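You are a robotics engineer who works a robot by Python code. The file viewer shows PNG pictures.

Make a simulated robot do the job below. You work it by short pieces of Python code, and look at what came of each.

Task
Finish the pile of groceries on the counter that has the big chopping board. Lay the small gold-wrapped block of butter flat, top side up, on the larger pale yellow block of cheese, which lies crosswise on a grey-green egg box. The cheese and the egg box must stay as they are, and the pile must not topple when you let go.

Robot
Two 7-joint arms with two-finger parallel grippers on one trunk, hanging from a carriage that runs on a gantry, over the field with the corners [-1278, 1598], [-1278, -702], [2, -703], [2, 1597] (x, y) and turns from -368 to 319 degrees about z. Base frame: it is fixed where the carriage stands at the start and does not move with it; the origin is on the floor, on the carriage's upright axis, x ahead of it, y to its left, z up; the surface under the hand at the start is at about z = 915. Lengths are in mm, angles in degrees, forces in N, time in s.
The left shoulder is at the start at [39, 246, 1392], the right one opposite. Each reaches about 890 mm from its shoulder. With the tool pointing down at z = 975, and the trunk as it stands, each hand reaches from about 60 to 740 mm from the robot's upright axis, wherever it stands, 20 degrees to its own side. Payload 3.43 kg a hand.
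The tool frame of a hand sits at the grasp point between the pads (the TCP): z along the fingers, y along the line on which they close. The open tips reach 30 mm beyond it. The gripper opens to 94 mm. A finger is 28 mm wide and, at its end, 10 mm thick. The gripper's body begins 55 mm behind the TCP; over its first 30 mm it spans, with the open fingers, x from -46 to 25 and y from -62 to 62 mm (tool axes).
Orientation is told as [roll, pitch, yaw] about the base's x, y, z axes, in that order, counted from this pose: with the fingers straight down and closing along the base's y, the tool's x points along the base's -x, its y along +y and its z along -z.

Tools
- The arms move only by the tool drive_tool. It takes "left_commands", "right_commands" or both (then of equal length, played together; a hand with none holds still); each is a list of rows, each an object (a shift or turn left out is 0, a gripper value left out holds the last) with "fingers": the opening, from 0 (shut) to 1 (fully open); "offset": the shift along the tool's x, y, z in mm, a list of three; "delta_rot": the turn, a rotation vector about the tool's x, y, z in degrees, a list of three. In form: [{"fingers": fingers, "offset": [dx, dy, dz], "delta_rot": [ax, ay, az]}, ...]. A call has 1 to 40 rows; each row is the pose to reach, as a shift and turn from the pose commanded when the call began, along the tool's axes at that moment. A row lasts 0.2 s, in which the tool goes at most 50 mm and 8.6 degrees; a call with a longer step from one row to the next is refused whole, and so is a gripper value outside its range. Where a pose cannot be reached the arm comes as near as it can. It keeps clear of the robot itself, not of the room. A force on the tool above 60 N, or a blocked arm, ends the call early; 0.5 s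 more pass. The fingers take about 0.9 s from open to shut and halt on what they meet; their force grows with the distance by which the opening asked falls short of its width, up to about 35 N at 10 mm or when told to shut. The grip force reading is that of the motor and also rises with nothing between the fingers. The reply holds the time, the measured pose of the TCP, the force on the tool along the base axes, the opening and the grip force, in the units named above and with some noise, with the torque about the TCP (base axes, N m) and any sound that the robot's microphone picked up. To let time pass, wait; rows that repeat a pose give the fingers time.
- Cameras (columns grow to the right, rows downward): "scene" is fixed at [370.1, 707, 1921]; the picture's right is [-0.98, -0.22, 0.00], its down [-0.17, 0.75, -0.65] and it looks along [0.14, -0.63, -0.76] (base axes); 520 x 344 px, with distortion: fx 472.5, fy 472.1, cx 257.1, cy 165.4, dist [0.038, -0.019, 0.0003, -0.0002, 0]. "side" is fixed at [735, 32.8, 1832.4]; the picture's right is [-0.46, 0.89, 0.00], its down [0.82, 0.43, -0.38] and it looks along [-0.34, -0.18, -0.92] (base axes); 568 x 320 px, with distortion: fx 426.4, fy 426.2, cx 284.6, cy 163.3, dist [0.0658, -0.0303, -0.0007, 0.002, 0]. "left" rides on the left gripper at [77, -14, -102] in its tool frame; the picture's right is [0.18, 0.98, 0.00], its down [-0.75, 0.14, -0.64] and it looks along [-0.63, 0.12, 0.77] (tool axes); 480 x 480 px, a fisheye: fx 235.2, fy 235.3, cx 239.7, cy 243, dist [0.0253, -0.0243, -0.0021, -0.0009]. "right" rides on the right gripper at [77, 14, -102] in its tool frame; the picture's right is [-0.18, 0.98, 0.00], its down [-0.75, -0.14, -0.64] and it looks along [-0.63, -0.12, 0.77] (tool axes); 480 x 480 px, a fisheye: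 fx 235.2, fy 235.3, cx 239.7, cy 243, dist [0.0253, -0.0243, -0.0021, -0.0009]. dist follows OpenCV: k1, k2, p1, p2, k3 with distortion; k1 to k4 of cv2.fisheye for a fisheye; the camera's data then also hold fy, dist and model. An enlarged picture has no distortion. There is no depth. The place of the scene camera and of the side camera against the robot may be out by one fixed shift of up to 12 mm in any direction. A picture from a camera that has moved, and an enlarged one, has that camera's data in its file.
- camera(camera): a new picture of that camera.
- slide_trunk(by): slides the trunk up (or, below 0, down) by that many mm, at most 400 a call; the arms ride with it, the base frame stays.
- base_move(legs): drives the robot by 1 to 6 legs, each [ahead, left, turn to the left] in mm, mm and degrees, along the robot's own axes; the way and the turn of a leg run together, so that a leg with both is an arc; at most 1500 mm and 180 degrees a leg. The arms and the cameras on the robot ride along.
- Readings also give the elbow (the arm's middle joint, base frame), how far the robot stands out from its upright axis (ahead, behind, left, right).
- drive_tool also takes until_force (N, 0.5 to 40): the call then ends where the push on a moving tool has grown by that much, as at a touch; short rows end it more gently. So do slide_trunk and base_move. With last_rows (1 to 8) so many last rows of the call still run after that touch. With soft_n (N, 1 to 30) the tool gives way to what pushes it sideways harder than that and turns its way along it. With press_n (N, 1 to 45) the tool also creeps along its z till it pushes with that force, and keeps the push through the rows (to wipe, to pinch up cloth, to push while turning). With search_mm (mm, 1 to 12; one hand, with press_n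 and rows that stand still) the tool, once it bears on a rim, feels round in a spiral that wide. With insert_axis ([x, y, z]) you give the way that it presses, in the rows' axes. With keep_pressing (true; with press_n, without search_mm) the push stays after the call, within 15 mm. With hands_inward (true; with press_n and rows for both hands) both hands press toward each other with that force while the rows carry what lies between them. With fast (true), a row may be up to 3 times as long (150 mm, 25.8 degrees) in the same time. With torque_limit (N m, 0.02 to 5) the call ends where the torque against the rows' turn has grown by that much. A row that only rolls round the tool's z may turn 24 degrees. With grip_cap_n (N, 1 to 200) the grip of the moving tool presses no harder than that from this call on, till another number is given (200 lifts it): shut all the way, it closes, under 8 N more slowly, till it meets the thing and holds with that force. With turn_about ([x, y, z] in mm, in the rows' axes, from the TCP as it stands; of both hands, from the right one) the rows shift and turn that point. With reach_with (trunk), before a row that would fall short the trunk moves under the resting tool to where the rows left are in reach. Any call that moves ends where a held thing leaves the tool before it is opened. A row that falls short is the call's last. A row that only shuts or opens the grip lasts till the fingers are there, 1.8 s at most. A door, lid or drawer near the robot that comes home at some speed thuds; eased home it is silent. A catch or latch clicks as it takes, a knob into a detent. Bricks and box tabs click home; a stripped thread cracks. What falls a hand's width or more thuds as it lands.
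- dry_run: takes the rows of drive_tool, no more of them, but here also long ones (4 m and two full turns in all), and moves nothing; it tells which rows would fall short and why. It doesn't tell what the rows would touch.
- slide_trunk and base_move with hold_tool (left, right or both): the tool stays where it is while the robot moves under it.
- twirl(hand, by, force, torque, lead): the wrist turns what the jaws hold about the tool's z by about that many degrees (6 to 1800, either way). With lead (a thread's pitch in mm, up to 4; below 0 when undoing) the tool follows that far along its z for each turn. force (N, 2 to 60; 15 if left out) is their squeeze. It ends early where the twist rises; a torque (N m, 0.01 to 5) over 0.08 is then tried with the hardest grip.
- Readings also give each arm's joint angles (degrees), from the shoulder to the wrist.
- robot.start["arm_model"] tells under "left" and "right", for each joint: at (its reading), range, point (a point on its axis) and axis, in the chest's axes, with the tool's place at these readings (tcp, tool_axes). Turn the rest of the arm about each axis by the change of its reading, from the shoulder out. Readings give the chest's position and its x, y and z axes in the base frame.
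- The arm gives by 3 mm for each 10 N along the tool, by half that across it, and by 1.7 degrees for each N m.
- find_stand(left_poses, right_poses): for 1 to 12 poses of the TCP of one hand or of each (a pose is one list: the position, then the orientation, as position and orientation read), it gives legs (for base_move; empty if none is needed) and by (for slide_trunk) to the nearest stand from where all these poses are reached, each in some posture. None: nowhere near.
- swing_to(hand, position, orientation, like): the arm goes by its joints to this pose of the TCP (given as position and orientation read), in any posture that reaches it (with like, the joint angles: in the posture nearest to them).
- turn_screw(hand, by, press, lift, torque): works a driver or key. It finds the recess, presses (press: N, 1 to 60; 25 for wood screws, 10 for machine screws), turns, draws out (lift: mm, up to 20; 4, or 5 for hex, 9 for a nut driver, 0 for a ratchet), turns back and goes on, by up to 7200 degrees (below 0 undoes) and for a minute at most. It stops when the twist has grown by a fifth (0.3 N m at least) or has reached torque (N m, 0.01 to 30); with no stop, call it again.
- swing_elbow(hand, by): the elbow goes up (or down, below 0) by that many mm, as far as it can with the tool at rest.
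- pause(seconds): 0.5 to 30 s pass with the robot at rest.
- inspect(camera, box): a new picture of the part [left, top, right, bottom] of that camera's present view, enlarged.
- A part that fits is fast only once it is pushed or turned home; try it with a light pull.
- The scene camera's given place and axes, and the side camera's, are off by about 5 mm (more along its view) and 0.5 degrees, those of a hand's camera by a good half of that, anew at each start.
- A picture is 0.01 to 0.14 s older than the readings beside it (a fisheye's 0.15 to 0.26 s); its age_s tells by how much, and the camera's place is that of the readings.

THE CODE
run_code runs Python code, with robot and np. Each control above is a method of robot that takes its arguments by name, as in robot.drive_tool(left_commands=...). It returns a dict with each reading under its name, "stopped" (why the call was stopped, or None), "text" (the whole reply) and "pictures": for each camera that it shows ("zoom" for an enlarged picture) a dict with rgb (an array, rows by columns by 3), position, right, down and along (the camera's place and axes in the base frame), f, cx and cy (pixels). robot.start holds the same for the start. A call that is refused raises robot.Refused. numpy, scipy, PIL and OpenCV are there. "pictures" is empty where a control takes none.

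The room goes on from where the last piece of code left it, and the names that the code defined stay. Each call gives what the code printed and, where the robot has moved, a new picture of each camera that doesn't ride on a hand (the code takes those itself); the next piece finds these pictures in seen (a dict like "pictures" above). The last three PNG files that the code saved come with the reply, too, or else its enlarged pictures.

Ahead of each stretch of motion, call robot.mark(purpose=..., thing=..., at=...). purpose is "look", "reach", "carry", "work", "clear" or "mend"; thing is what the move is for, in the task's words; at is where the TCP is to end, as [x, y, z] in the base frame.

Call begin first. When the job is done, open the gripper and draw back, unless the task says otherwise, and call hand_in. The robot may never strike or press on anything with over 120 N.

Request:
begin()

```text
The code runs in /workdir/runs/start0.
time: 0.0
left_position: [618.6, 166.2, 1285.9]
left_orientation: [0.0, -0.1, 0.0]
left_contact_force: [0.0, 0.0, 0.1]
left_torque: [0.06, -0.01, 0.01]
left_opening: 94.0
left_grasp_force: 0.2
left_joint angles: [119.1, 9.4, -124.3, 55.9, -83.6, 39.6, 129.9]
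left_elbow: [343.6, 276.3, 1541.6]
right_position: [448.8, -261.0, 1285.8]
right_orientation: [0.0, 0.0, 0.0]
right_contact_force: [0.4, -0.1, -0.2]
right_torque: [-0.02, 0.01, 0.0]
right_opening: 93.8
right_grasp_force: 0.0
right_joint angles: [-33.3, 142.3, 41.7, 113.4, -66.4, 35.4, 154.4]
right_elbow: [211.8, -438.3, 1617.2]
trunk travel left (down, up): [-625.0, 156.0]
robot x, y, heading: [3.5, -1.6, 0.2]
stands out: [675.0, 94.0, 361.0, 518.0]
chest position: [-0.8, -0.4, 1391.6]
chest axes: [[1.0, 0.0, 0.0], [0.0, 1.0, 0.0], [0.0, 0.0, 1.0]]
at 0 s; pictures: scene, side
```

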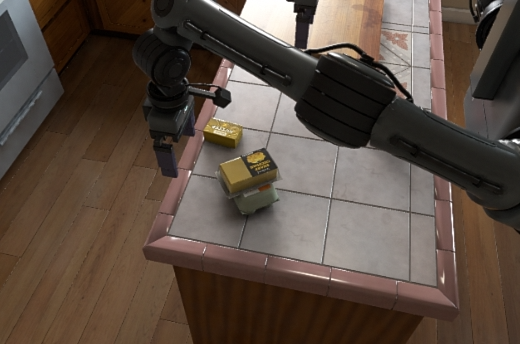

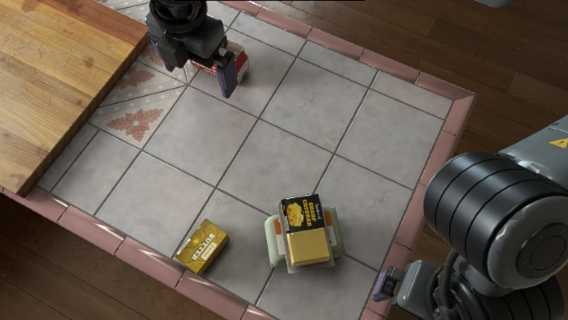

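```python
from PIL import Image
print(robot.start.keys())
for k,v in robot.start['pictures'].items():
    print(k,{a:b for a,b in v.items() if a!='rgb'})
z1=robot.inspect(camera='side',box=[160,170,360,300])
z2=robot.inspect(camera='scene',box=[185,105,305,225])
for z in (z1,z2):
    print(z['text']); print({a:b for a,b in z['pictures']['zoom'].items() if a!='rgb'}, z['pictures']['zoom']['rgb'].shape)
```

```text
dict_keys(['stopped', 'text', 'time', 'left_position', 'left_orientation', 'left_contact_force', 'left_torque', 'left_opening', 'left_grasp_force', 'left_joint angles', 'left_elbow', 'right_position', 'right_orientation', 'right_contact_force', 'right_torque', 'right_opening', 'right_grasp_force', 'right_joint angles', 'right_elbow', 'trunk travel left (down, up)', 'robot x, y, heading', 'stands out', 'chest position', 'chest axes', 'pictures', 'arm_model'])
scene {'position': array([ 370.1,  707. , 1921. ]), 'right': array([-0.9758, -0.2185,  0.    ]), 'down': array([-0.1669,  0.7456, -0.6452]), 'along': array([ 0.141 , -0.6296, -0.764 ]), 'f': 472.5, 'cx': 257.1, 'cy': 165.4, 'fy': 472.1, 'dist': array([ 0.038 , -0.019 ,  0.0003, -0.0002,  0.    ]), 'model': 'radial', 'age_s': 0.06}
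right {'position': array([ 370.6, -247. , 1388.3]), 'right': array([ 0.1843,  0.9828, -0.0026]), 'down': array([ 0.7538, -0.1397,  0.642 ]), 'along': array([ 0.6307, -0.1203, -0.7667]), 'f': 235.2, 'cx': 239.7, 'cy': 243.0, 'fy': 235.3, 'dist': array([ 0.0253, -0.0243, -0.0021, -0.0009]), 'model': 'fisheye', 'age_s': 0.2}
left {'position': array([ 543.1,  150.5, 1388.5]), 'right': array([-1.840e-01,  9.829e-01, -1.000e-04]), 'down': array([0.7539, 0.1412, 0.6417]), 'along': array([ 0.6308,  0.118 , -0.7669]), 'f': 235.2, 'cx': 239.7, 'cy': 243.0, 'fy': 235.3, 'dist': array([ 0.0253, -0.0243, -0.0021, -0.0009]), 'model': 'fisheye', 'age_s': 0.233}
side {'position': array([ 735. ,   32.8, 1832.4]), 'right': array([-0.4606,  0.8876,  0.    ]), 'down': array([ 0.8194,  0.4252, -0.3845]), 'along': array([-0.3413, -0.1771, -0.9231]), 'f': 426.4, 'cx': 284.6, 'cy': 163.3, 'fy': 426.2, 'dist': array([ 0.0658, -0.0303, -0.0007,  0.002 ,  0.    ]), 'model': 'radial', 'age_s': 0.073}
2.47 times; it has an f, cx and cy of its own
{'position': array([ 735. ,   32.8, 1832.4]), 'right': array([-0.4606,  0.8876,  0.    ]), 'down': array([ 0.8194,  0.4252, -0.3845]), 'along': array([-0.3413, -0.1771, -0.9231]), 'f': 1052.5, 'cx': 344.4, 'cy': -16.6, 'age_s': 0.073} (319, 568, 3)
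2.89 times; it has an f, cx and cy of its own
{'position': array([ 370.1,  707. , 1921. ]), 'right': array([-0.9758, -0.2185,  0.    ]), 'down': array([-0.1669,  0.7456, -0.6452]), 'along': array([ 0.141 , -0.6296, -0.764 ]), 'f': 1364.3, 'cx': 294.8, 'cy': 174.4, 'age_s': 0.06} (347, 520, 3)
at 0 s; pictures: 002_zoom.png, 003_zoom.png
```

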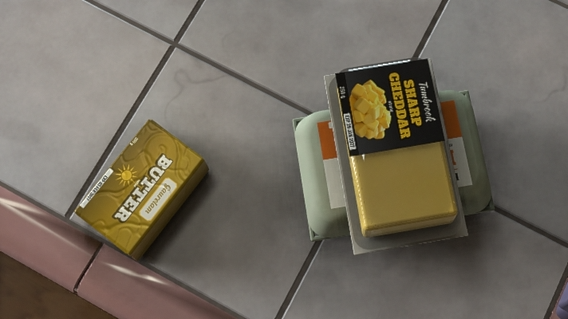

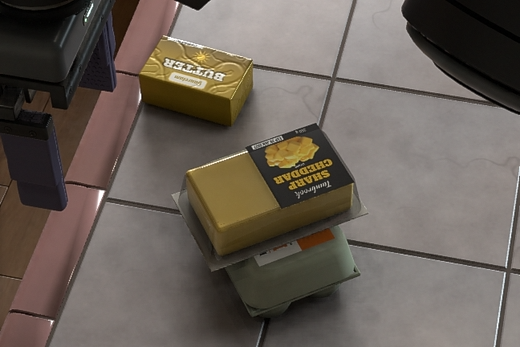

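```python
import cv2
def save(p,name,scale=1):
    im=Image.fromarray(p['rgb'])
    if scale!=1: im=im.resize((int(im.width*scale),int(im.height*scale)),Image.LANCZOS)
    im.save(name)
sb=robot.inspect(camera='side',box=[150,215,255,280])['pictures']['zoom']
cb=robot.inspect(camera='scene',box=[180,104,267,162])['pictures']['zoom']
lf=robot.camera(camera='left')['pictures']['left']
save(sb,'sb.png',2);save(cb,'cb.png',2);save(lf,'lf.png',2)
for p in (sb,cb): print(p['f'],p['cx'],p['cy'],p['rgb'].shape)
```

```text
2099.6 686.4 -253.6 (319, 568, 3)
2822.0 460.2 366.9 (347, 520, 3)
at 0 s; pictures: sb.png, cb.png, lf.png
```

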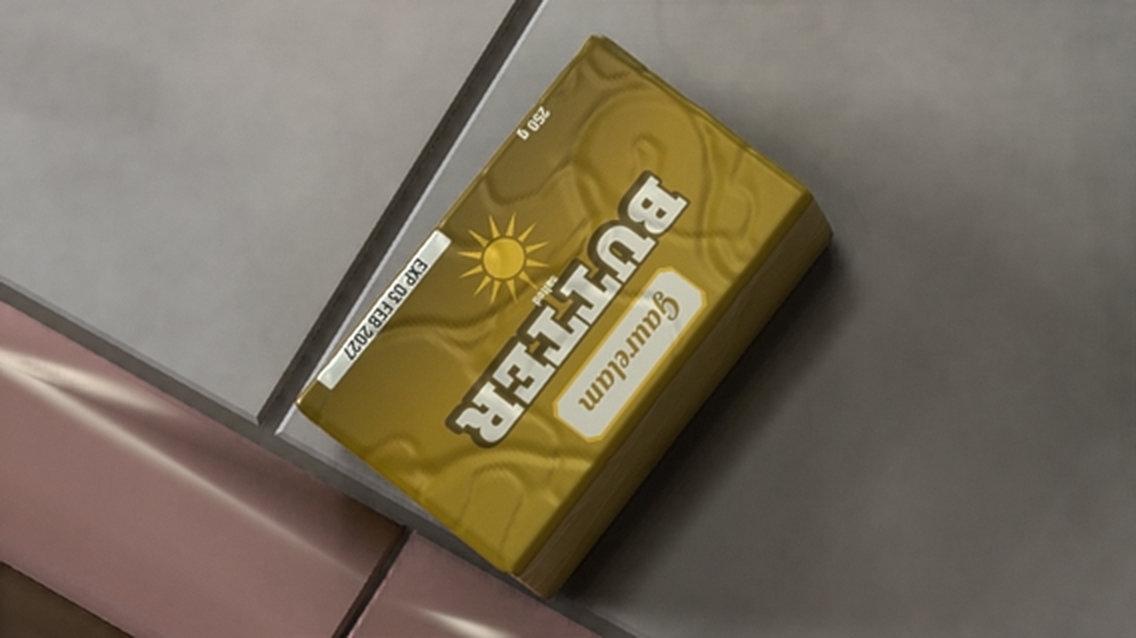

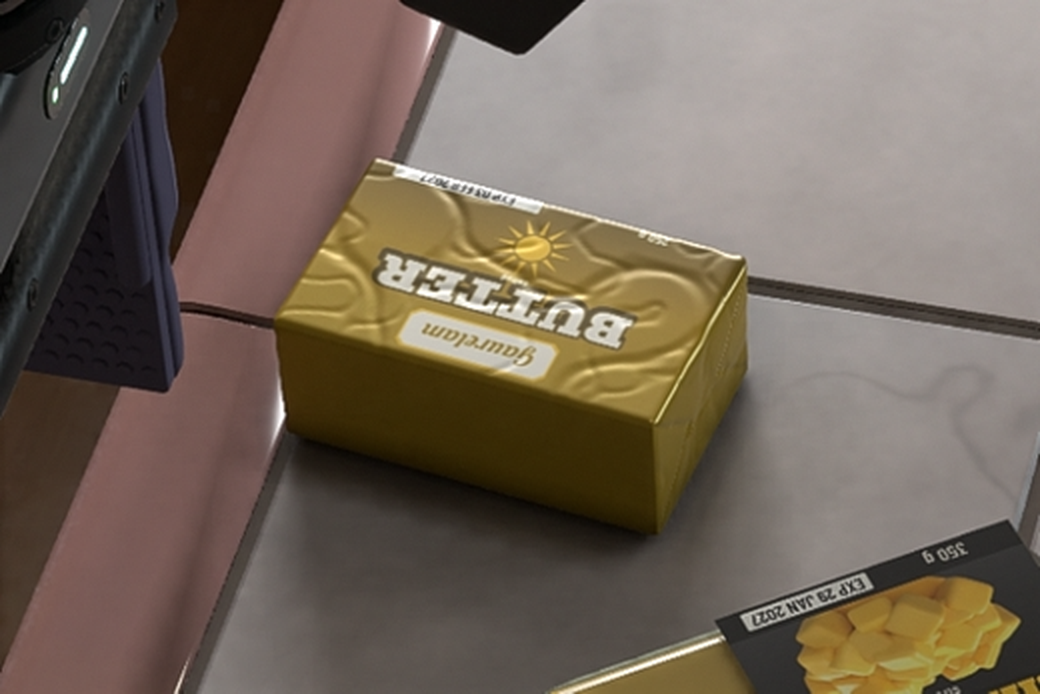

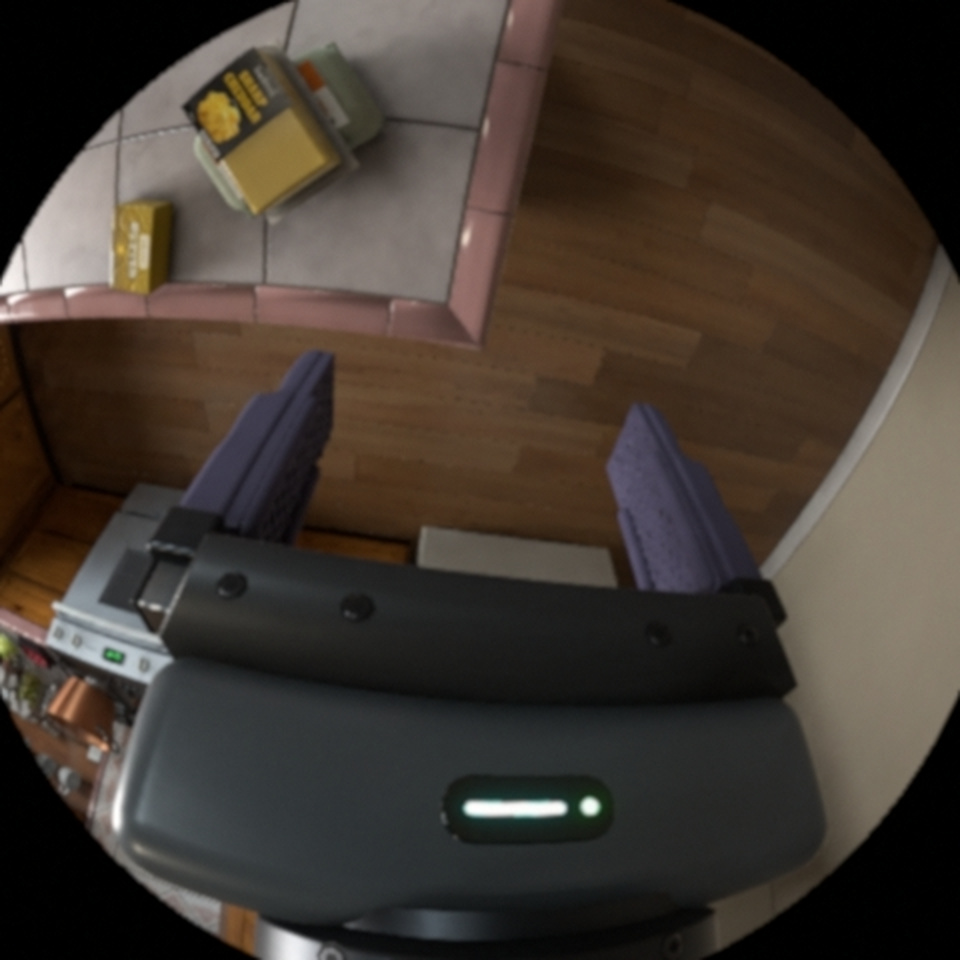

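```python
sc=robot.inspect(camera='side',box=[235,185,375,280])['pictures']['zoom']
cc=robot.inspect(camera='scene',box=[195,140,310,220])['pictures']['zoom']
lz=robot.inspect(camera='left',box=[45,10,205,170])['pictures']['zoom']
save(sc,'sc.png',2);save(cc,'cc.png',2);save(lz,'lz.png',2)
for p in (sc,cc,lz): print({a:b for a,b in p.items() if a!='rgb'},p['rgb'].shape)
```

```text
{'position': array([ 735. ,   32.8, 1832.4]), 'right': array([-0.4606,  0.8876,  0.    ]), 'down': array([ 0.8194,  0.4252, -0.3845]), 'along': array([-0.3413, -0.1771, -0.9231]), 'f': 1438.6, 'cx': 215.7, 'cy': -73.1, 'age_s': 0.073} (319, 568, 3)
{'position': array([ 370.1,  707. , 1921. ]), 'right': array([-0.9758, -0.2185,  0.    ]), 'down': array([-0.1669,  0.7456, -0.6452]), 'along': array([ 0.141 , -0.6296, -0.764 ]), 'f': 2045.7, 'cx': 279.6, 'cy': 109.9, 'age_s': 0.06} (347, 520, 3)
{'position': array([ 543.1,  150.5, 1388.5]), 'right': array([-1.840e-01,  9.829e-01, -1.000e-04]), 'down': array([0.7539, 0.1412, 0.6417]), 'along': array([ 0.6308,  0.118 , -0.7669]), 'f': 241.1, 'cx': 516.7, 'cy': 516.7, 'age_s': 0.233} (480, 480, 3)
at 0 s; pictures: sc.png, cc.png, lz.png
```

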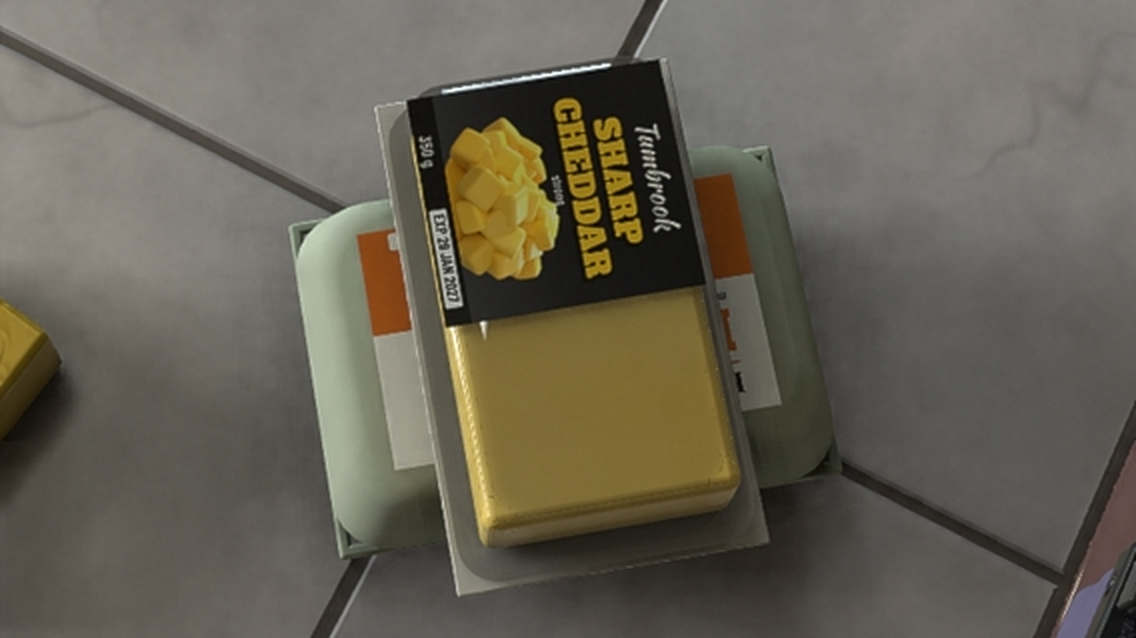

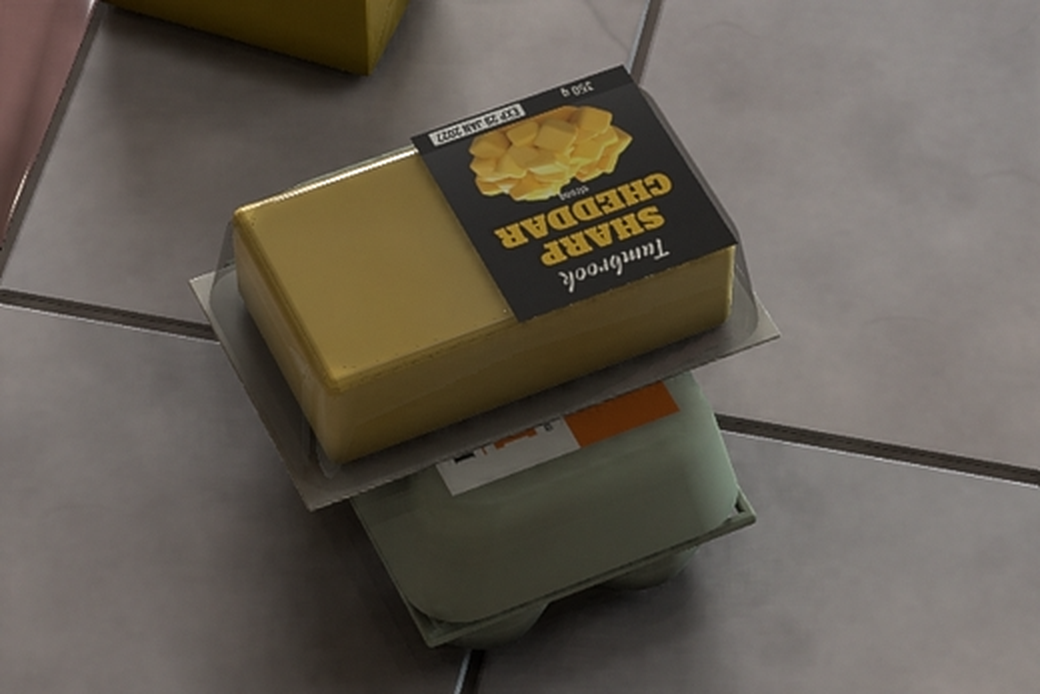

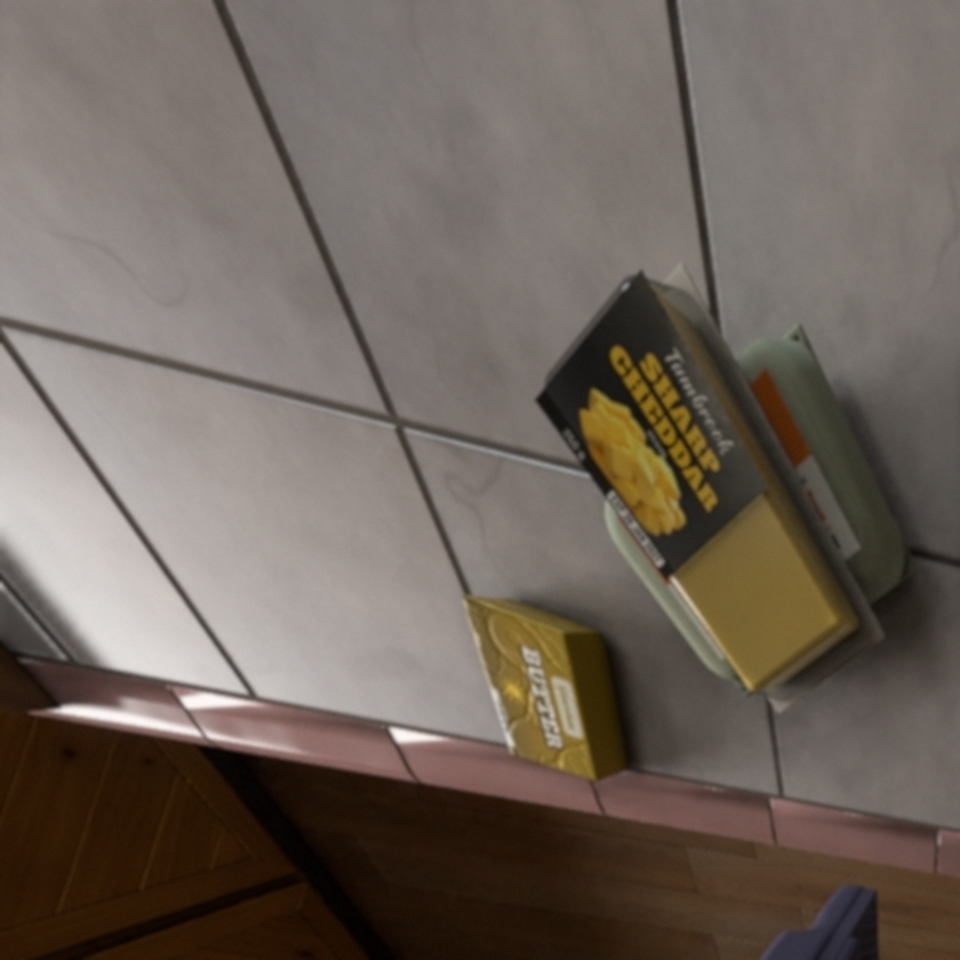

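```python
def ray(p,uv,s=2):
    u=(uv[0]+.5)/s-.5; v=(uv[1]+.5)/s-.5
    d=np.array(p['along'])+np.array(p['right'])*(u-p['cx'])/p['f']+np.array(p['down'])*(v-p['cy'])/p['f']
    return np.array(p['position'],float),d/np.linalg.norm(d)
def tri(rs):
    A=np.zeros((3,3));b=np.zeros(3)
    for o,d in rs:
        M=np.eye(3)-np.outer(d,d);A+=M;b+=M@o
    x=np.linalg.solve(A,b)
    return x,[round(float(np.linalg.norm((np.eye(3)-np.outer(d,d))@(x-o))),1) for o,d in rs]
def onz(r,z):
    o,d=r; return o+d*(z-o[2])/d[2]
np.set_printoptions(precision=1,suppress=True)
pts={
'b_250':[(sb,(595,35)),(cb,(746,257)),(lz,(466,596))],
'b_B':[(sb,(812,195)),(cb,(655,422)),(lz,(597,633))],
'b_R':[(sb,(514,575)),(cb,(275,320)),(lz,(595,779))],
'b_exp':[(sb,(296,403)),(cb,(375,158)),(lz,(510,753))],
'b_Bbot':[(sb,(833,237)),(cb,(659,534))],
'b_Rbot':[(sb,(548,598)),(cb,(287,430)),(lz,(626,768))],
'c_350':[(sc,(407,99)),(cc,(624,65)),(lz,(537,399))],
'c_T':[(sc,(660,59)),(cc,(737,243)),(lz,(641,271))],
'c_k':[(sc,(706,285)),(cc,(518,322)),(lz,(765,493))],
'c_exp':[(sc,(446,326)),(cc,(411,137)),(lz,(668,577))],
'fl1':[(sc,(459,596)),(cc,(189,279)),(lz,(779,714))],
'fl2':[(sc,(769,543)),(cc,(310,511)),(lz,(884,637))],
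'fl3':[(cc,(780,335)),(lz,(681,263))],
'egg1':[(sc,(770,148)),(cc,(756,519)),(lz,(799,325))],
'egg2':[(sc,(842,470)),(cc,(430,647))],
}
P={}
for k,v in pts.items():
    rs=[ray(p,uv) for p,uv in v]
    x,e=tri(rs);P[k]=x
    print(k,x,e,'| two',*tri(rs[:2]))
```

```text
b_250 [ 605.  -217.1  967.7] [5.8, 14.4, 11.2] | two [ 610.4 -214.6  975. ] [9.1, 9.1]
b_B [ 612.4 -157.8  959.6] [8.5, 16.4, 17.1] | two [ 618.4 -157.6  974.6] [8.7, 8.7]
b_R [ 708.6 -176.8  963.1] [4.7, 15.6, 11.3] | two [ 713.  -171.5  972.9] [9.6, 9.6]
b_exp [ 700.1 -233.6  964.8] [5.4, 15.8, 11.1] | two [ 704.6 -228.   974.7] [10.0, 10.0]
b_Bbot [ 618.8 -157.7  936. ] [8.8, 8.8] | two [ 618.8 -157.7  936. ] [8.8, 8.8]
b_Rbot [ 708.3 -176.6  925.5] [5.2, 16.3, 11.6] | two [ 712.8 -171.6  935.5] [10.2, 10.2]
c_350 [ 515.7  -84.5 1041.1] [6.0, 12.2, 9.9] | two [ 520.9  -85.7 1041.7] [8.2, 8.2]
c_T [ 472.1  -25.  1043.9] [5.9, 11.3, 8.5] | two [ 476.2  -26.7 1041.2] [7.8, 7.8]
c_k [ 525.4   13.5 1040.1] [4.7, 11.9, 8.6] | two [ 529.8   13.5 1039.4] [7.9, 7.9]
c_exp [ 568.6  -45.5 1037.7] [5.1, 13.5, 11.2] | two [ 574.4  -45.5 1040.7] [8.4, 8.4]
fl1 [628.3 -12.6 995.9] [4.4, 13.6, 10.0] | two [ 633.2  -10.9 1001.2] [8.6, 8.6]
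fl2 [573.4  59.5 996.4] [3.9, 12.9, 9.9] | two [578.5  60.4 998.4] [8.1, 8.1]
fl3 [ 461.   -8. 1030.] [8.1, 8.1] | two [ 461.   -8. 1030.] [8.1, 8.1]
egg1 [456.6  11.4 967.4] [5.3, 11.7, 8.8] | two [460.7  10.3 963.7] [7.8, 7.8]
egg2 [541.7  72.1 960.5] [8.5, 8.5] | two [541.7  72.1 960.5] [8.5, 8.5]
at 0 s; pictures: none, as the robot has not moved
```

```python
rf=robot.camera(camera='right')['pictures']['right']
save(rf,'rf.png',2)
def proj(p,X):
    d=np.array(X,float)-p['position']
    R=np.array([p['right'],p['down'],p['along']]);c=R@d
    if p.get('model')=='fisheye':
        r=np.hypot(c[0],c[1]);th=np.arctan2(r,c[2]);k=p['dist']
        td=th*(1+k[0]*th**2+k[1]*th**4+k[2]*th**6+k[3]*th**8)
        return np.array([p['cx']+p['f']*td*c[0]/r,p['cy']+p['fy']*td*c[1]/r])
    return np.array([p['cx']+p['f']*c[0]/c[2],p['cy']+p['f']*c[1]/c[2]])
print(proj(rf,[655,-195,950]),proj(rf,[545,-15,1030]))
```

```text
[287.1 209.3] [384.8 170.2]
at 0 s; pictures: rf.png
```

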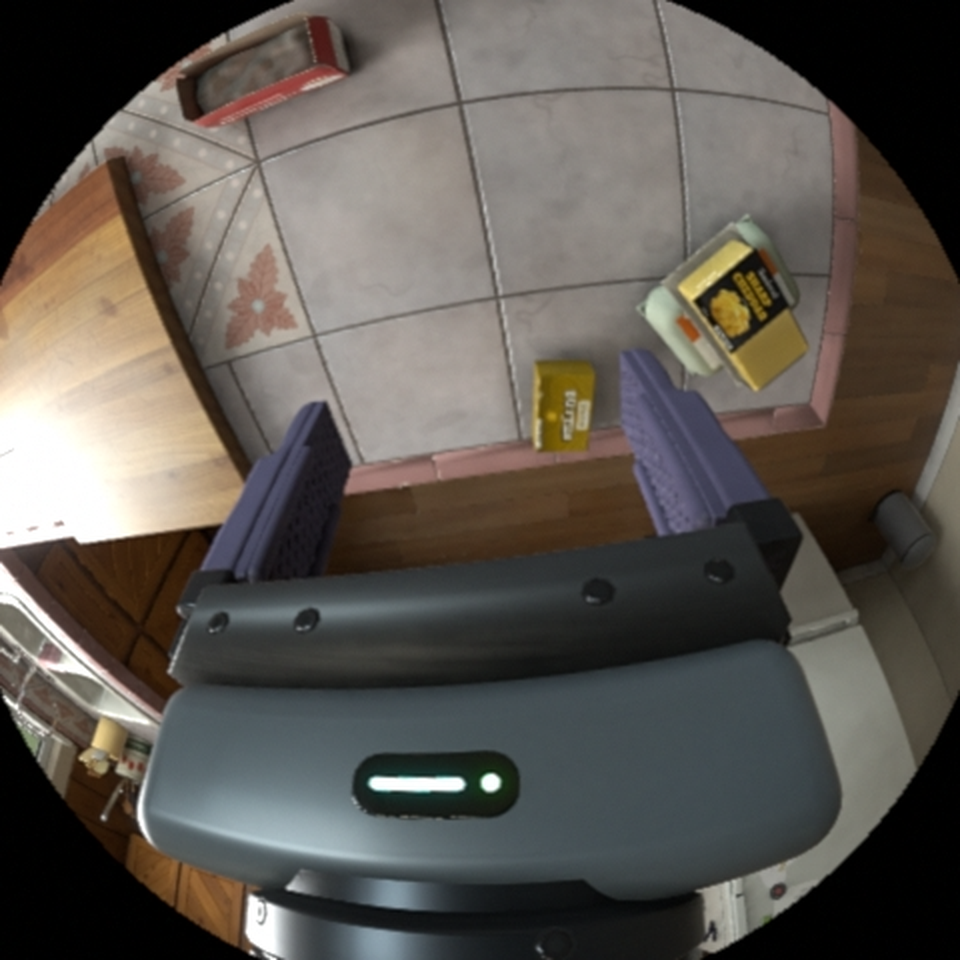

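```python
rb=robot.inspect(camera='right',box=[240,165,320,245])['pictures']['zoom']
rc=robot.inspect(camera='right',box=[312,100,412,200])['pictures']['zoom']
save(rb,'rb.png',2);save(rc,'rc.png',2)
for p in (rb,rc): print({a:b for a,b in p.items() if a!='rgb'},p['rgb'].shape)
```

```text
{'position': array([ 370.6, -247. , 1388.3]), 'right': array([ 0.2,  1. , -0. ]), 'down': array([ 0.8, -0.1,  0.6]), 'along': array([ 0.6, -0.1, -0.8]), 'f': 1309.9, 'cx': -1.6, 'cy': 467.9, 'age_s': 0.2} (480, 480, 3)
{'position': array([ 370.6, -247. , 1388.3]), 'right': array([ 0.2,  1. , -0. ]), 'down': array([ 0.8, -0.1,  0.6]), 'along': array([ 0.6, -0.1, -0.8]), 'f': 633.0, 'cx': -202.8, 'cy': 583.2, 'age_s': 0.2} (480, 480, 3)
at 0 s; pictures: rb.png, rc.png
```

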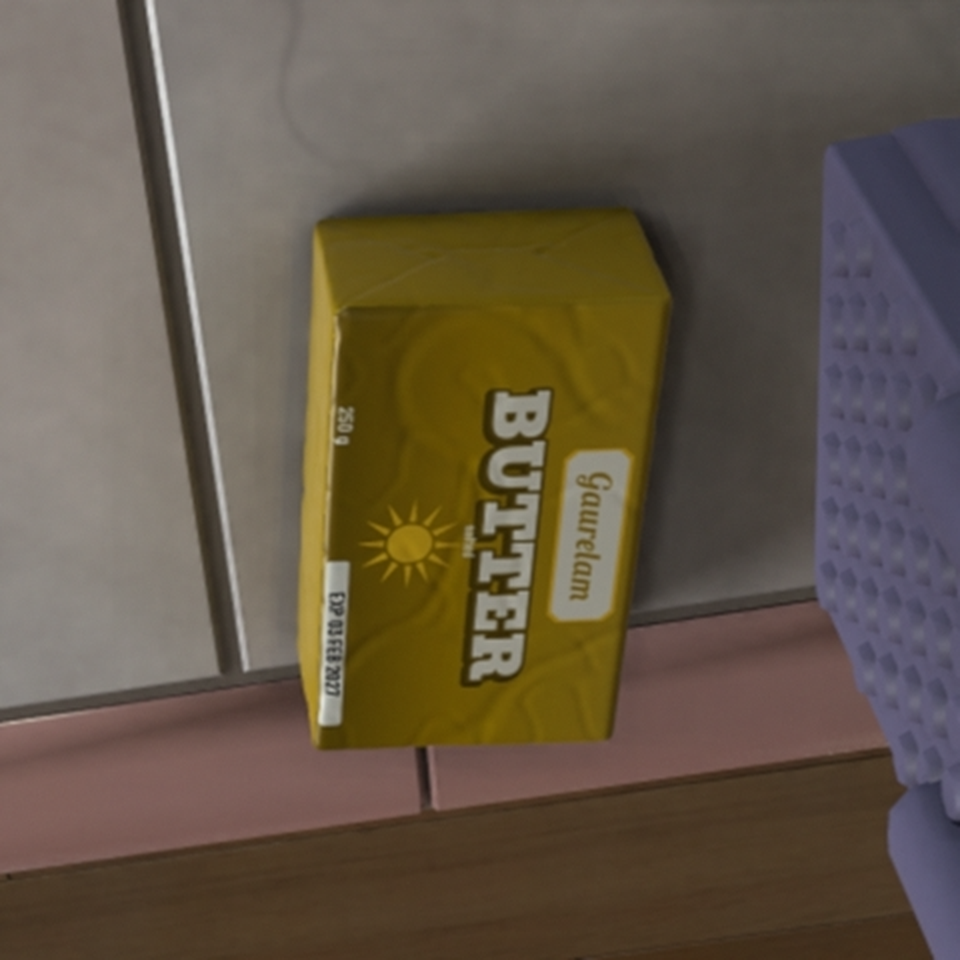

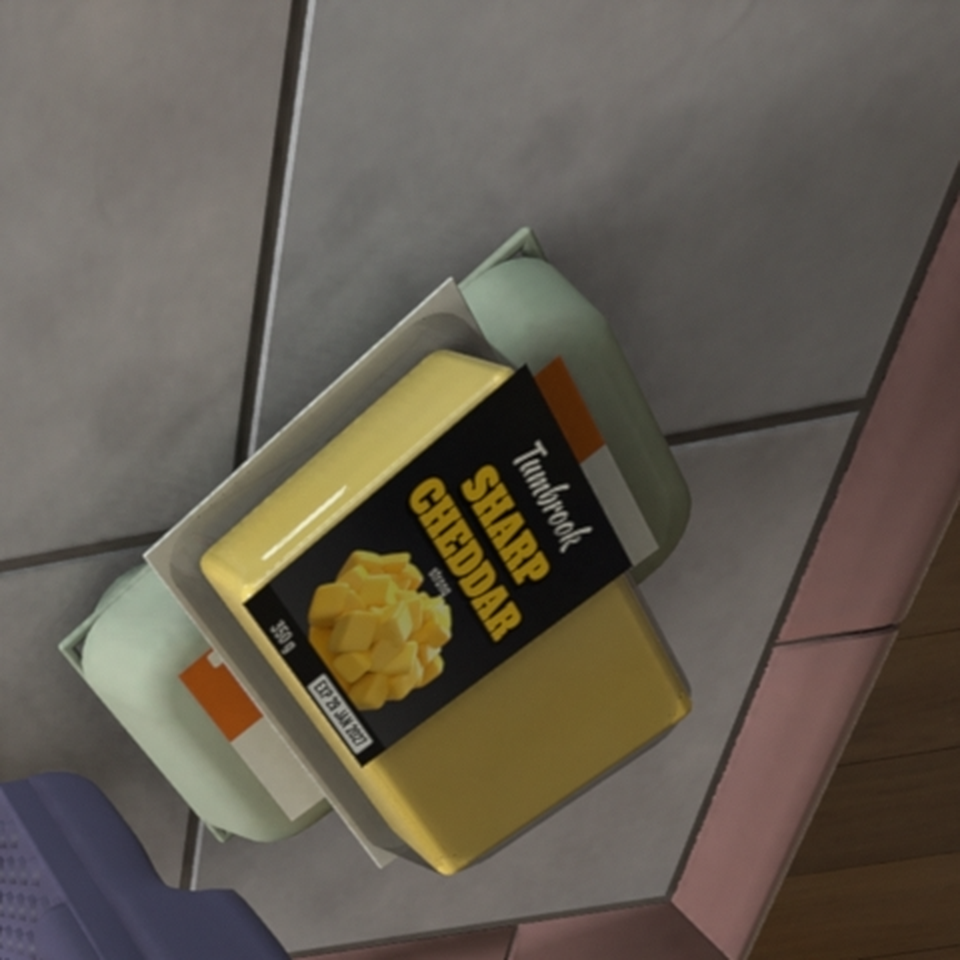

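```python
from scipy.optimize import least_squares
from scipy.spatial.transform import Rotation as Rot
add={'b_250':(rb,(339,309)),'b_B':(rb,(670,299)),'b_R':(rb,(611,739)),'b_exp':(rb,(316,748)),'b_Bbot':(rb,(633,208)),
'c_350':(rc,(243,602)),'c_T':(rc,(526,364)),'c_k':(rc,(633,566)),'c_exp':(rc,(362,768)),'fl1':(rc,(381,867)),'fl3':(rc,(451,277)),'egg1':(rc,(528,227))}
obs={k:list(v) for k,v in pts.items()}
for k,v in add.items(): obs[k].append(v)
obs['fl4']=[(sc,(374,106)),(rc,(143,554))]
obs['egg3']=[(sc,(289,225)),(rc,(59,647))]
obs['egg4']=[(sc,(341,560)),(rc,(220,842))]
obs['eo1']=[(sc,(734,173)),(cc,(680,412)),(rc,(560,356)),(lz,(767,371))]
obs['eo2']=[(sc,(781,403)),(cc,(452,495)),(rc,(658,549)),(lz,(860,549))]
obs['eo3']=[(sc,(357,234)),(rc,(179,676))]
obs['eo4']=[(sc,(395,470)),(rc,(291,821))]
obs['sun']=[(sb,(504,258)),(cb,(532,248)),(rb,(410,543)),(lz,(514,690))]
camof={id(sb):0,id(sc):0,id(cb):1,id(cc):1,id(lz):2,id(rb):3,id(rc):3}
def bundle(obs,camof,ncam,extra=None):
    keys=list(obs)
    X0=np.array([tri([ray(p,uv) for p,uv in obs[k]])[0] for k in keys])
    def res(x):
        C=x[:6*ncam].reshape(ncam,6);S=x[6*ncam:6*ncam+3];X=x[6*ncam+3:].reshape(-1,3)
        r=[]
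        for i,k in enumerate(keys):
            for p,uv in obs[k]:
                c=camof[id(p)];o,d=ray(p,uv)
                o=o+C[c,:3]+(S if c<2 else 0);d=Rot.from_rotvec(np.radians(C[c,3:])).apply(d)
                v=X[i]-o; r+=list((v-d*(v@d))/0.6)
        for c in range(ncam):
            r+=list(C[c,:3]/(4 if c<2 else 2))+list(C[c,3:]/(0.4 if c<2 else 0.22))
        r+=list(S/6)
        D=dict(zip(keys,X))
        if extra: r+=extra(D)
        return np.array(r)
    s=least_squares(res,np.r_[np.zeros(6*ncam+3),X0.ravel()])
    x=s.x
    return dict(zip(keys,x[6*ncam+3:].reshape(-1,3))),x[:6*ncam].reshape(ncam,6),x[6*ncam:6*ncam+3],s
def ex(D):
    r=[(D[k][2]-D['sun'][2])/1.0 for k in ('b_250','b_B','b_R','b_exp')]
    r+=[(D['b_Bbot'][2]-D['b_Rbot'][2])/1.0]
    return r
D,C,S,s=bundle(obs,camof,4,ex)
for k,v in D.items(): print(k,v)
print(np.round(C,2).tolist(),S,s.cost)
```

```text
b_250 [ 592.3 -223.2  962.6]
b_B [ 600.5 -162.8  958.5]
b_R [ 694.9 -179.5  963.4]
b_exp [ 686.7 -237.2  963.2]
b_Bbot [ 600.7 -165.   925.6]
b_Rbot [ 694.6 -179.6  925.9]
c_350 [ 503.4  -92.4 1032.9]
c_T [ 459.2  -33.4 1033.6]
c_k [ 513.4    7.  1033.1]
c_exp [ 557.   -51.7 1032.7]
fl1 [616.1 -17.3 994.2]
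fl2 [561.9  54.1 993.2]
fl3 [444.8 -34.6 994.8]
egg1 [443.6   3.8 956.9]
egg2 [525.1  66.2 955.3]
fl4 [ 499.  -106.   993.7]
egg3 [ 535.3 -117.5  956.4]
egg4 [618.  -55.3 955.4]
eo1 [468.3  -1.3 994. ]
eo2 [524.4  40.7 993.9]
eo3 [536.6 -92.  994.2]
eo4 [593.  -49.8 993.4]
sun [ 642.2 -215.4  962.6]
[[-2.25, 3.35, -1.39, 0.28, 0.02, 0.02], [-0.91, -7.5, -0.98, 0.24, 0.5, -0.55], [-0.05, -1.23, 0.21, -0.35, 0.23, -0.03], [0.84, 2.27, 0.38, 0.29, -0.1, 0.09]] [-7.1 -9.4 -5.3] 323.08019442300645
at 0 s; pictures: none, as the robot has not moved
```

```python
def resid(obs,camof,D,C,S):
    for k in obs:
        out=[]
        for p,uv in obs[k]:
            c=camof[id(p)];o,d=ray(p,uv)
            o=o+C[c,:3]+(S if c<2 else 0);d=Rot.from_rotvec(np.radians(C[c,3:])).apply(d)
            v=D[k]-o; out.append((c,round(float(np.linalg.norm(v-d*(v@d))),1)))
        print(k,out)
resid(obs,camof,D,C,S)
```

```text
b_250 [(0, 0.1), (1, 0.2), (2, 0.7), (3, 0.5)]
b_B [(0, 3.2), (1, 5.6), (2, 11.6), (3, 2.9)]
b_R [(0, 0.6), (1, 0.9), (2, 1.9), (3, 0.5)]
b_exp [(0, 0.7), (1, 1.2), (2, 2.2), (3, 0.6)]
b_Bbot [(0, 0.6), (1, 0.5), (3, 0.1)]
b_Rbot [(0, 0.5), (1, 1.1), (2, 1.6)]
c_350 [(0, 0.3), (1, 0.2), (2, 0.2), (3, 0.2)]
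c_T [(0, 0.3), (1, 0.5), (2, 0.7), (3, 0.1)]
c_k [(0, 0.3), (1, 0.6), (2, 1.6), (3, 0.8)]
c_exp [(0, 0.5), (1, 0.4), (2, 1.2), (3, 0.5)]
fl1 [(0, 0.1), (1, 0.4), (2, 0.8), (3, 0.6)]
fl2 [(0, 0.3), (1, 0.3), (2, 0.2)]
fl3 [(1, 0.9), (2, 0.9), (3, 0.1)]
egg1 [(0, 0.7), (1, 0.5), (2, 1.1), (3, 0.2)]
egg2 [(0, 0.3), (1, 0.3)]
fl4 [(0, 0.4), (3, 0.4)]
egg3 [(0, 0.1), (3, 0.1)]
egg4 [(0, 0.1), (3, 0.1)]
eo1 [(0, 0.5), (1, 0.4), (3, 0.3), (2, 0.6)]
eo2 [(0, 0.2), (1, 0.1), (3, 0.2), (2, 0.1)]
eo3 [(0, 0.1), (3, 0.1)]
eo4 [(0, 0.0), (3, 0.0)]
sun [(0, 0.8), (1, 0.4), (3, 0.6), (2, 1.9)]
at 0 s; pictures: none, as the robot has not moved
```

```python
obs['b_B']=[o for o in obs['b_B'] if o[0] is not lz]
D,C,S,s=bundle(obs,camof,4,ex)
for k,v in D.items(): print(k,v)
print(np.round(C,2).tolist(),S,s.cost)
def summ(D):
    bc=np.mean([D[k] for k in ('b_250','b_B','b_R','b_exp')],0)
    bl=(D['b_R']-D['b_B']+D['b_exp']-D['b_250'])/2; bw=(D['b_B']-D['b_250']+D['b_R']-D['b_exp'])/2
    print('butter',bc,np.linalg.norm(bl),np.linalg.norm(bw),np.degrees(np.arctan2(bl[1],bl[0])),np.degrees(np.arctan2(bw[1],bw[0]))-90,'h',bc[2]-D['b_Bbot'][2])
    fc=np.mean([D[k] for k in ('fl1','fl2','fl3','fl4')],0); fl=(D['fl1']-D['fl4']+D['fl2']-D['fl3'])/2
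    print('cheese',fc,np.linalg.norm(fl),np.degrees(np.arctan2(fl[1],fl[0])),'top',np.mean([D[k][2] for k in ('c_350','c_T','c_k','c_exp')]))
    print('egg',np.mean([D[k] for k in ('egg1','egg2','egg3','egg4')],0),np.mean([D[k] for k in ('eo1','eo2','eo3','eo4')],0))
summ(D)
R0=np.diag([-1.,1,-1])
def Rm(rpy): return Rot.from_euler('xyz',rpy,degrees=True).as_matrix()@R0
def rows(p0,rpy0,way):
    Ra=Rm(rpy0);out=[]
    for w in way:
        r={'offset':(Ra.T@(np.array(w[0],float)-p0)).tolist(),'delta_rot':np.degrees(Rot.from_matrix(Ra.T@Rm(w[1])).as_rotvec()).tolist()}
        if len(w)>2 and w[2] is not None: r['fingers']=w[2]
        out.append(r)
    return out
p0=np.array(robot.start['right_position']);o0=robot.start['right_orientation']
print(robot.dry_run(right_commands=rows(p0,o0,[([644,-201,1060],[0,0,-9]),([644,-201,962],[0,0,-9]),([644,-201,1100],[0,0,-9]),([531,-26,1110],[0,0,37]),([531,-26,1068],[0,0,37]),([531,-26,1180],[0,0,37])]))['text'])
```

```text
b_250 [ 595.2 -226.2  954.6]
b_B [ 603.5 -167.8  955.7]
b_R [ 699.5 -181.7  955.6]
b_exp [ 691.1 -240.5  955.3]
b_Bbot [ 603.8 -167.5  917.2]
b_Rbot [ 699.2 -182.   917. ]
c_350 [ 504.8  -92.8 1026. ]
c_T [ 459.8  -32.9 1026.6]
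c_k [ 514.9    8.1 1026.1]
c_exp [ 559.2  -51.5 1025.9]
fl1 [619.4 -16.8 986.6]
fl2 [564.3  55.9 985.4]
fl3 [445.3 -34.2 987. ]
egg1 [444.    4.7 948.3]
egg2 [526.9  67.7 946.7]
fl4 [ 500.3 -107.1  986.5]
egg3 [ 537.2 -119.   948.7]
egg4 [621.3 -55.7 947.4]
eo1 [469.1  -0.5 986.2]
eo2 [526.1  42.2 986. ]
eo3 [538.6 -92.8 987. ]
eo4 [595.9 -49.9 986. ]
sun [ 645.8 -217.9  955.4]
[[0.38, 0.98, 0.21, -0.12, -0.05, 0.04], [-2.95, -0.91, -0.68, -0.0, 0.49, -0.58], [0.43, -0.21, -0.51, 0.01, 0.01, -0.05], [0.21, 0.19, 0.63, 0.07, -0.07, 0.1]] [-5.8  0.2 -1. ] 25.79365770026059
butter [ 647.3 -204.1  955.3] 96.97530932656969 59.17788613862312 -8.369727229035153 -8.070768793976853 h 38.12323556700585
cheese [532.3 -25.5 986.4] 149.3397940784505 37.156073371690056 top 1026.132938814159
egg [532.4 -25.6 947.8] [532.4 -25.3 986.3]
right hand would fall short: row 1, 2, 3, 4, 5, 6 (row 1: joint 1, 2 at its end (1 is at the shoulder); short by 154.0 mm and 5.0 degrees; another posture of the arm reaches the last pose; with reach_with the robot looks for a place from which the rows are in reach)
at 0 s; pictures: scene, side
```

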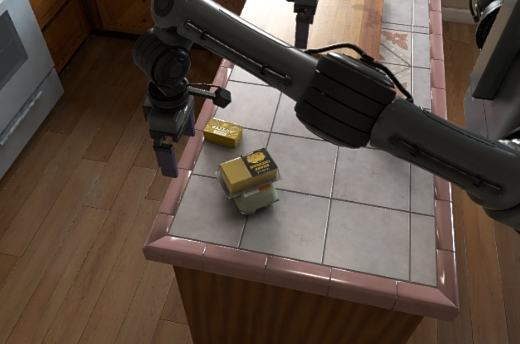

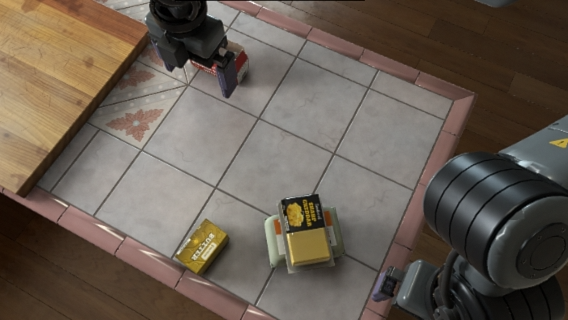

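```python
print(robot.start['arm_model']['right'])
B=[647.3,-204.1];K=[532.3,-25.5]
way=[(B+[1060],[0,0,-8.2]),(B+[956],[0,0,-8.2]),(B+[1100],[0,0,-8.2]),(K+[1110],[0,0,37]),(K+[1065],[0,0,37]),(K+[1180],[0,0,37])]
pl=np.array(robot.start['left_position']);ol=robot.start['left_orientation']
print(robot.dry_run(left_commands=rows(pl,ol,way))['text'])
print(robot.find_stand(right_poses=[list(a)+list(b) for a,b in way])['text'])
print(robot.find_stand(left_poses=[list(a)+list(b) for a,b in way])['text'])
for t in (0.2,0.4,0.6,0.8):
    print(t,robot.dry_run(right_commands=rows(p0,o0,[(p0+t*(np.array(B+[1060])-p0),[0,0,-8.2*t])]))['text'])
```

```text
{'at': [-33.33, 142.33, 41.74, 113.35, -66.4, 35.39, 154.42], 'range': [[-66.0, 170.0], [-23.0, 147.0], [-147.0, 147.0], [2.0, 144.0], [-84.0, 84.0], [-115.0, 115.0], [-172.0, 172.0]], 'point': [[40.0, -173.2, 0.0], [40.0, -246.2, 0.0], [84.2, -308.3, 67.2], [213.8, -436.8, 221.9], [408.1, -242.3, 147.6], [449.0, -261.9, 83.9], [449.0, -261.9, 28.9]], 'axis': [[0.0, -1.0, 0.0], [-0.8355, 0.0, 0.5495], [0.435, -0.6112, 0.6613], [-0.3057, 0.5906, 0.7469], [0.735, -0.3522, 0.5793], [0.4322, 0.9018, -0.0001], [0.0001, -0.0002, -1.0]], 'slides': [False, False, False, False, False, False, False], 'tcp': [449.0, -261.9, -106.1], 'tool_axes': [[-1.0, 0.0004, -0.0001], [0.0004, 1.0, -0.0002], [0.0001, -0.0002, -1.0]]}
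left hand would fall short: row 1, 2, 3, 4, 5, 6 (row 1: joint 2, 3 at its end (1 is at the shoulder); short by 194.0 mm and 4.0 degrees; another posture of the arm reaches the last pose; with reach_with the robot looks for a place from which the rows are in reach)
legs: [[0.0, 0.0, 15.0]]
by: -100.0
legs: [[0.0, 0.0, -60.0]]
by: 0.0
0.2 every row is in reach
0.4 every row is in reach
0.6 right hand would fall short: row 1 (row 1: joint 1, 2 at its end (1 is at the shoulder); short by 34.0 mm and 1.0 degrees; another posture of the arm reaches the last pose; with reach_with the robot looks for a place from which the rows are in reach)
0.8 right hand would fall short: row 1 (row 1: joint 1, 2 at its end (1 is at the shoulder); short by 94.0 mm and 2.0 degrees; another posture of the arm reaches the last pose; with reach_with the robot looks for a place from which the rows are in reach)
at 0 s; pictures: scene, side
```

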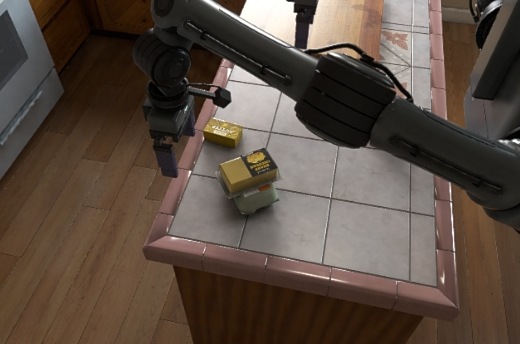

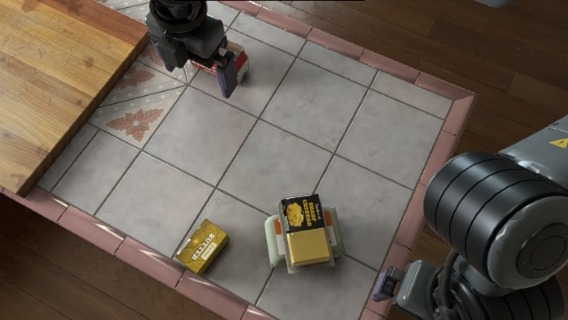

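```python
for dz in (100,150,200,250):
    w=[(np.array(a)+[0,0,dz],b) for a,b in way]
    print(dz,robot.dry_run(right_commands=rows(p0,o0,w))['text'])
sp=robot.start['pictures']['scene']
for uv in [(458,318),(440,80),(145,255)]: print(uv,onz(ray(sp,uv,1),915))
for z in (1391,1300,1200,1100,1000): print(z,proj(sp,[0,0,z]),proj(sp,[80,0,z]))
tz=robot.inspect(camera='scene',box=[340,0,520,200])['pictures']['zoom'];save(tz,'tz.png',2)
```

```text
100 right hand would fall short: row 1, 2, 3, 4, 5, 6 (row 1: joint 1, 2, 5 at its end (1 is at the shoulder); short by 118.0 mm and 4.0 degrees; another posture of the arm reaches the last pose; with reach_with the robot looks for a place from which the rows are in reach)
150 right hand would fall short: row 1, 2, 3, 4, 5, 6 (row 1: joint 2, 5 at its end (1 is at the shoulder); short by 116.0 mm and 4.0 degrees; another posture of the arm reaches the last pose; with reach_with the robot looks for a place from which the rows are in reach)
200 right hand would fall short: row 1, 2, 3, 4, 5, 6 (row 1: joint 2, 5 at its end (1 is at the shoulder); short by 117.0 mm and 4.0 degrees; another posture of the arm reaches the last pose; with reach_with the robot looks for a place from which the rows are in reach)
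250 right hand would fall short: row 1, 2, 3, 4, 5, 6 (row 1: joint 2, 5 at its end (1 is at the shoulder); short by 127.0 mm and 5.0 degrees; another posture of the arm reaches the last pose; with reach_with the robot looks for a place from which the rows are in reach)
(458, 318) [ 31.  208.6 915. ]
(440, 80) [  49.1 -612.2  915. ]
(145, 255) [757.  211.7 915. ]
1391 [562.5  92.3] [512.6  85.5]
1300 [538.  130.2] [492.4 123.4]
1200 [515.2 165.3] [473.6 158.7]
1100 [495.9 195.2] [457.5 188.8]
1000 [479.3 220.9] [443.7 214.7]
at 0 s; pictures: scene, side, tz.png
```

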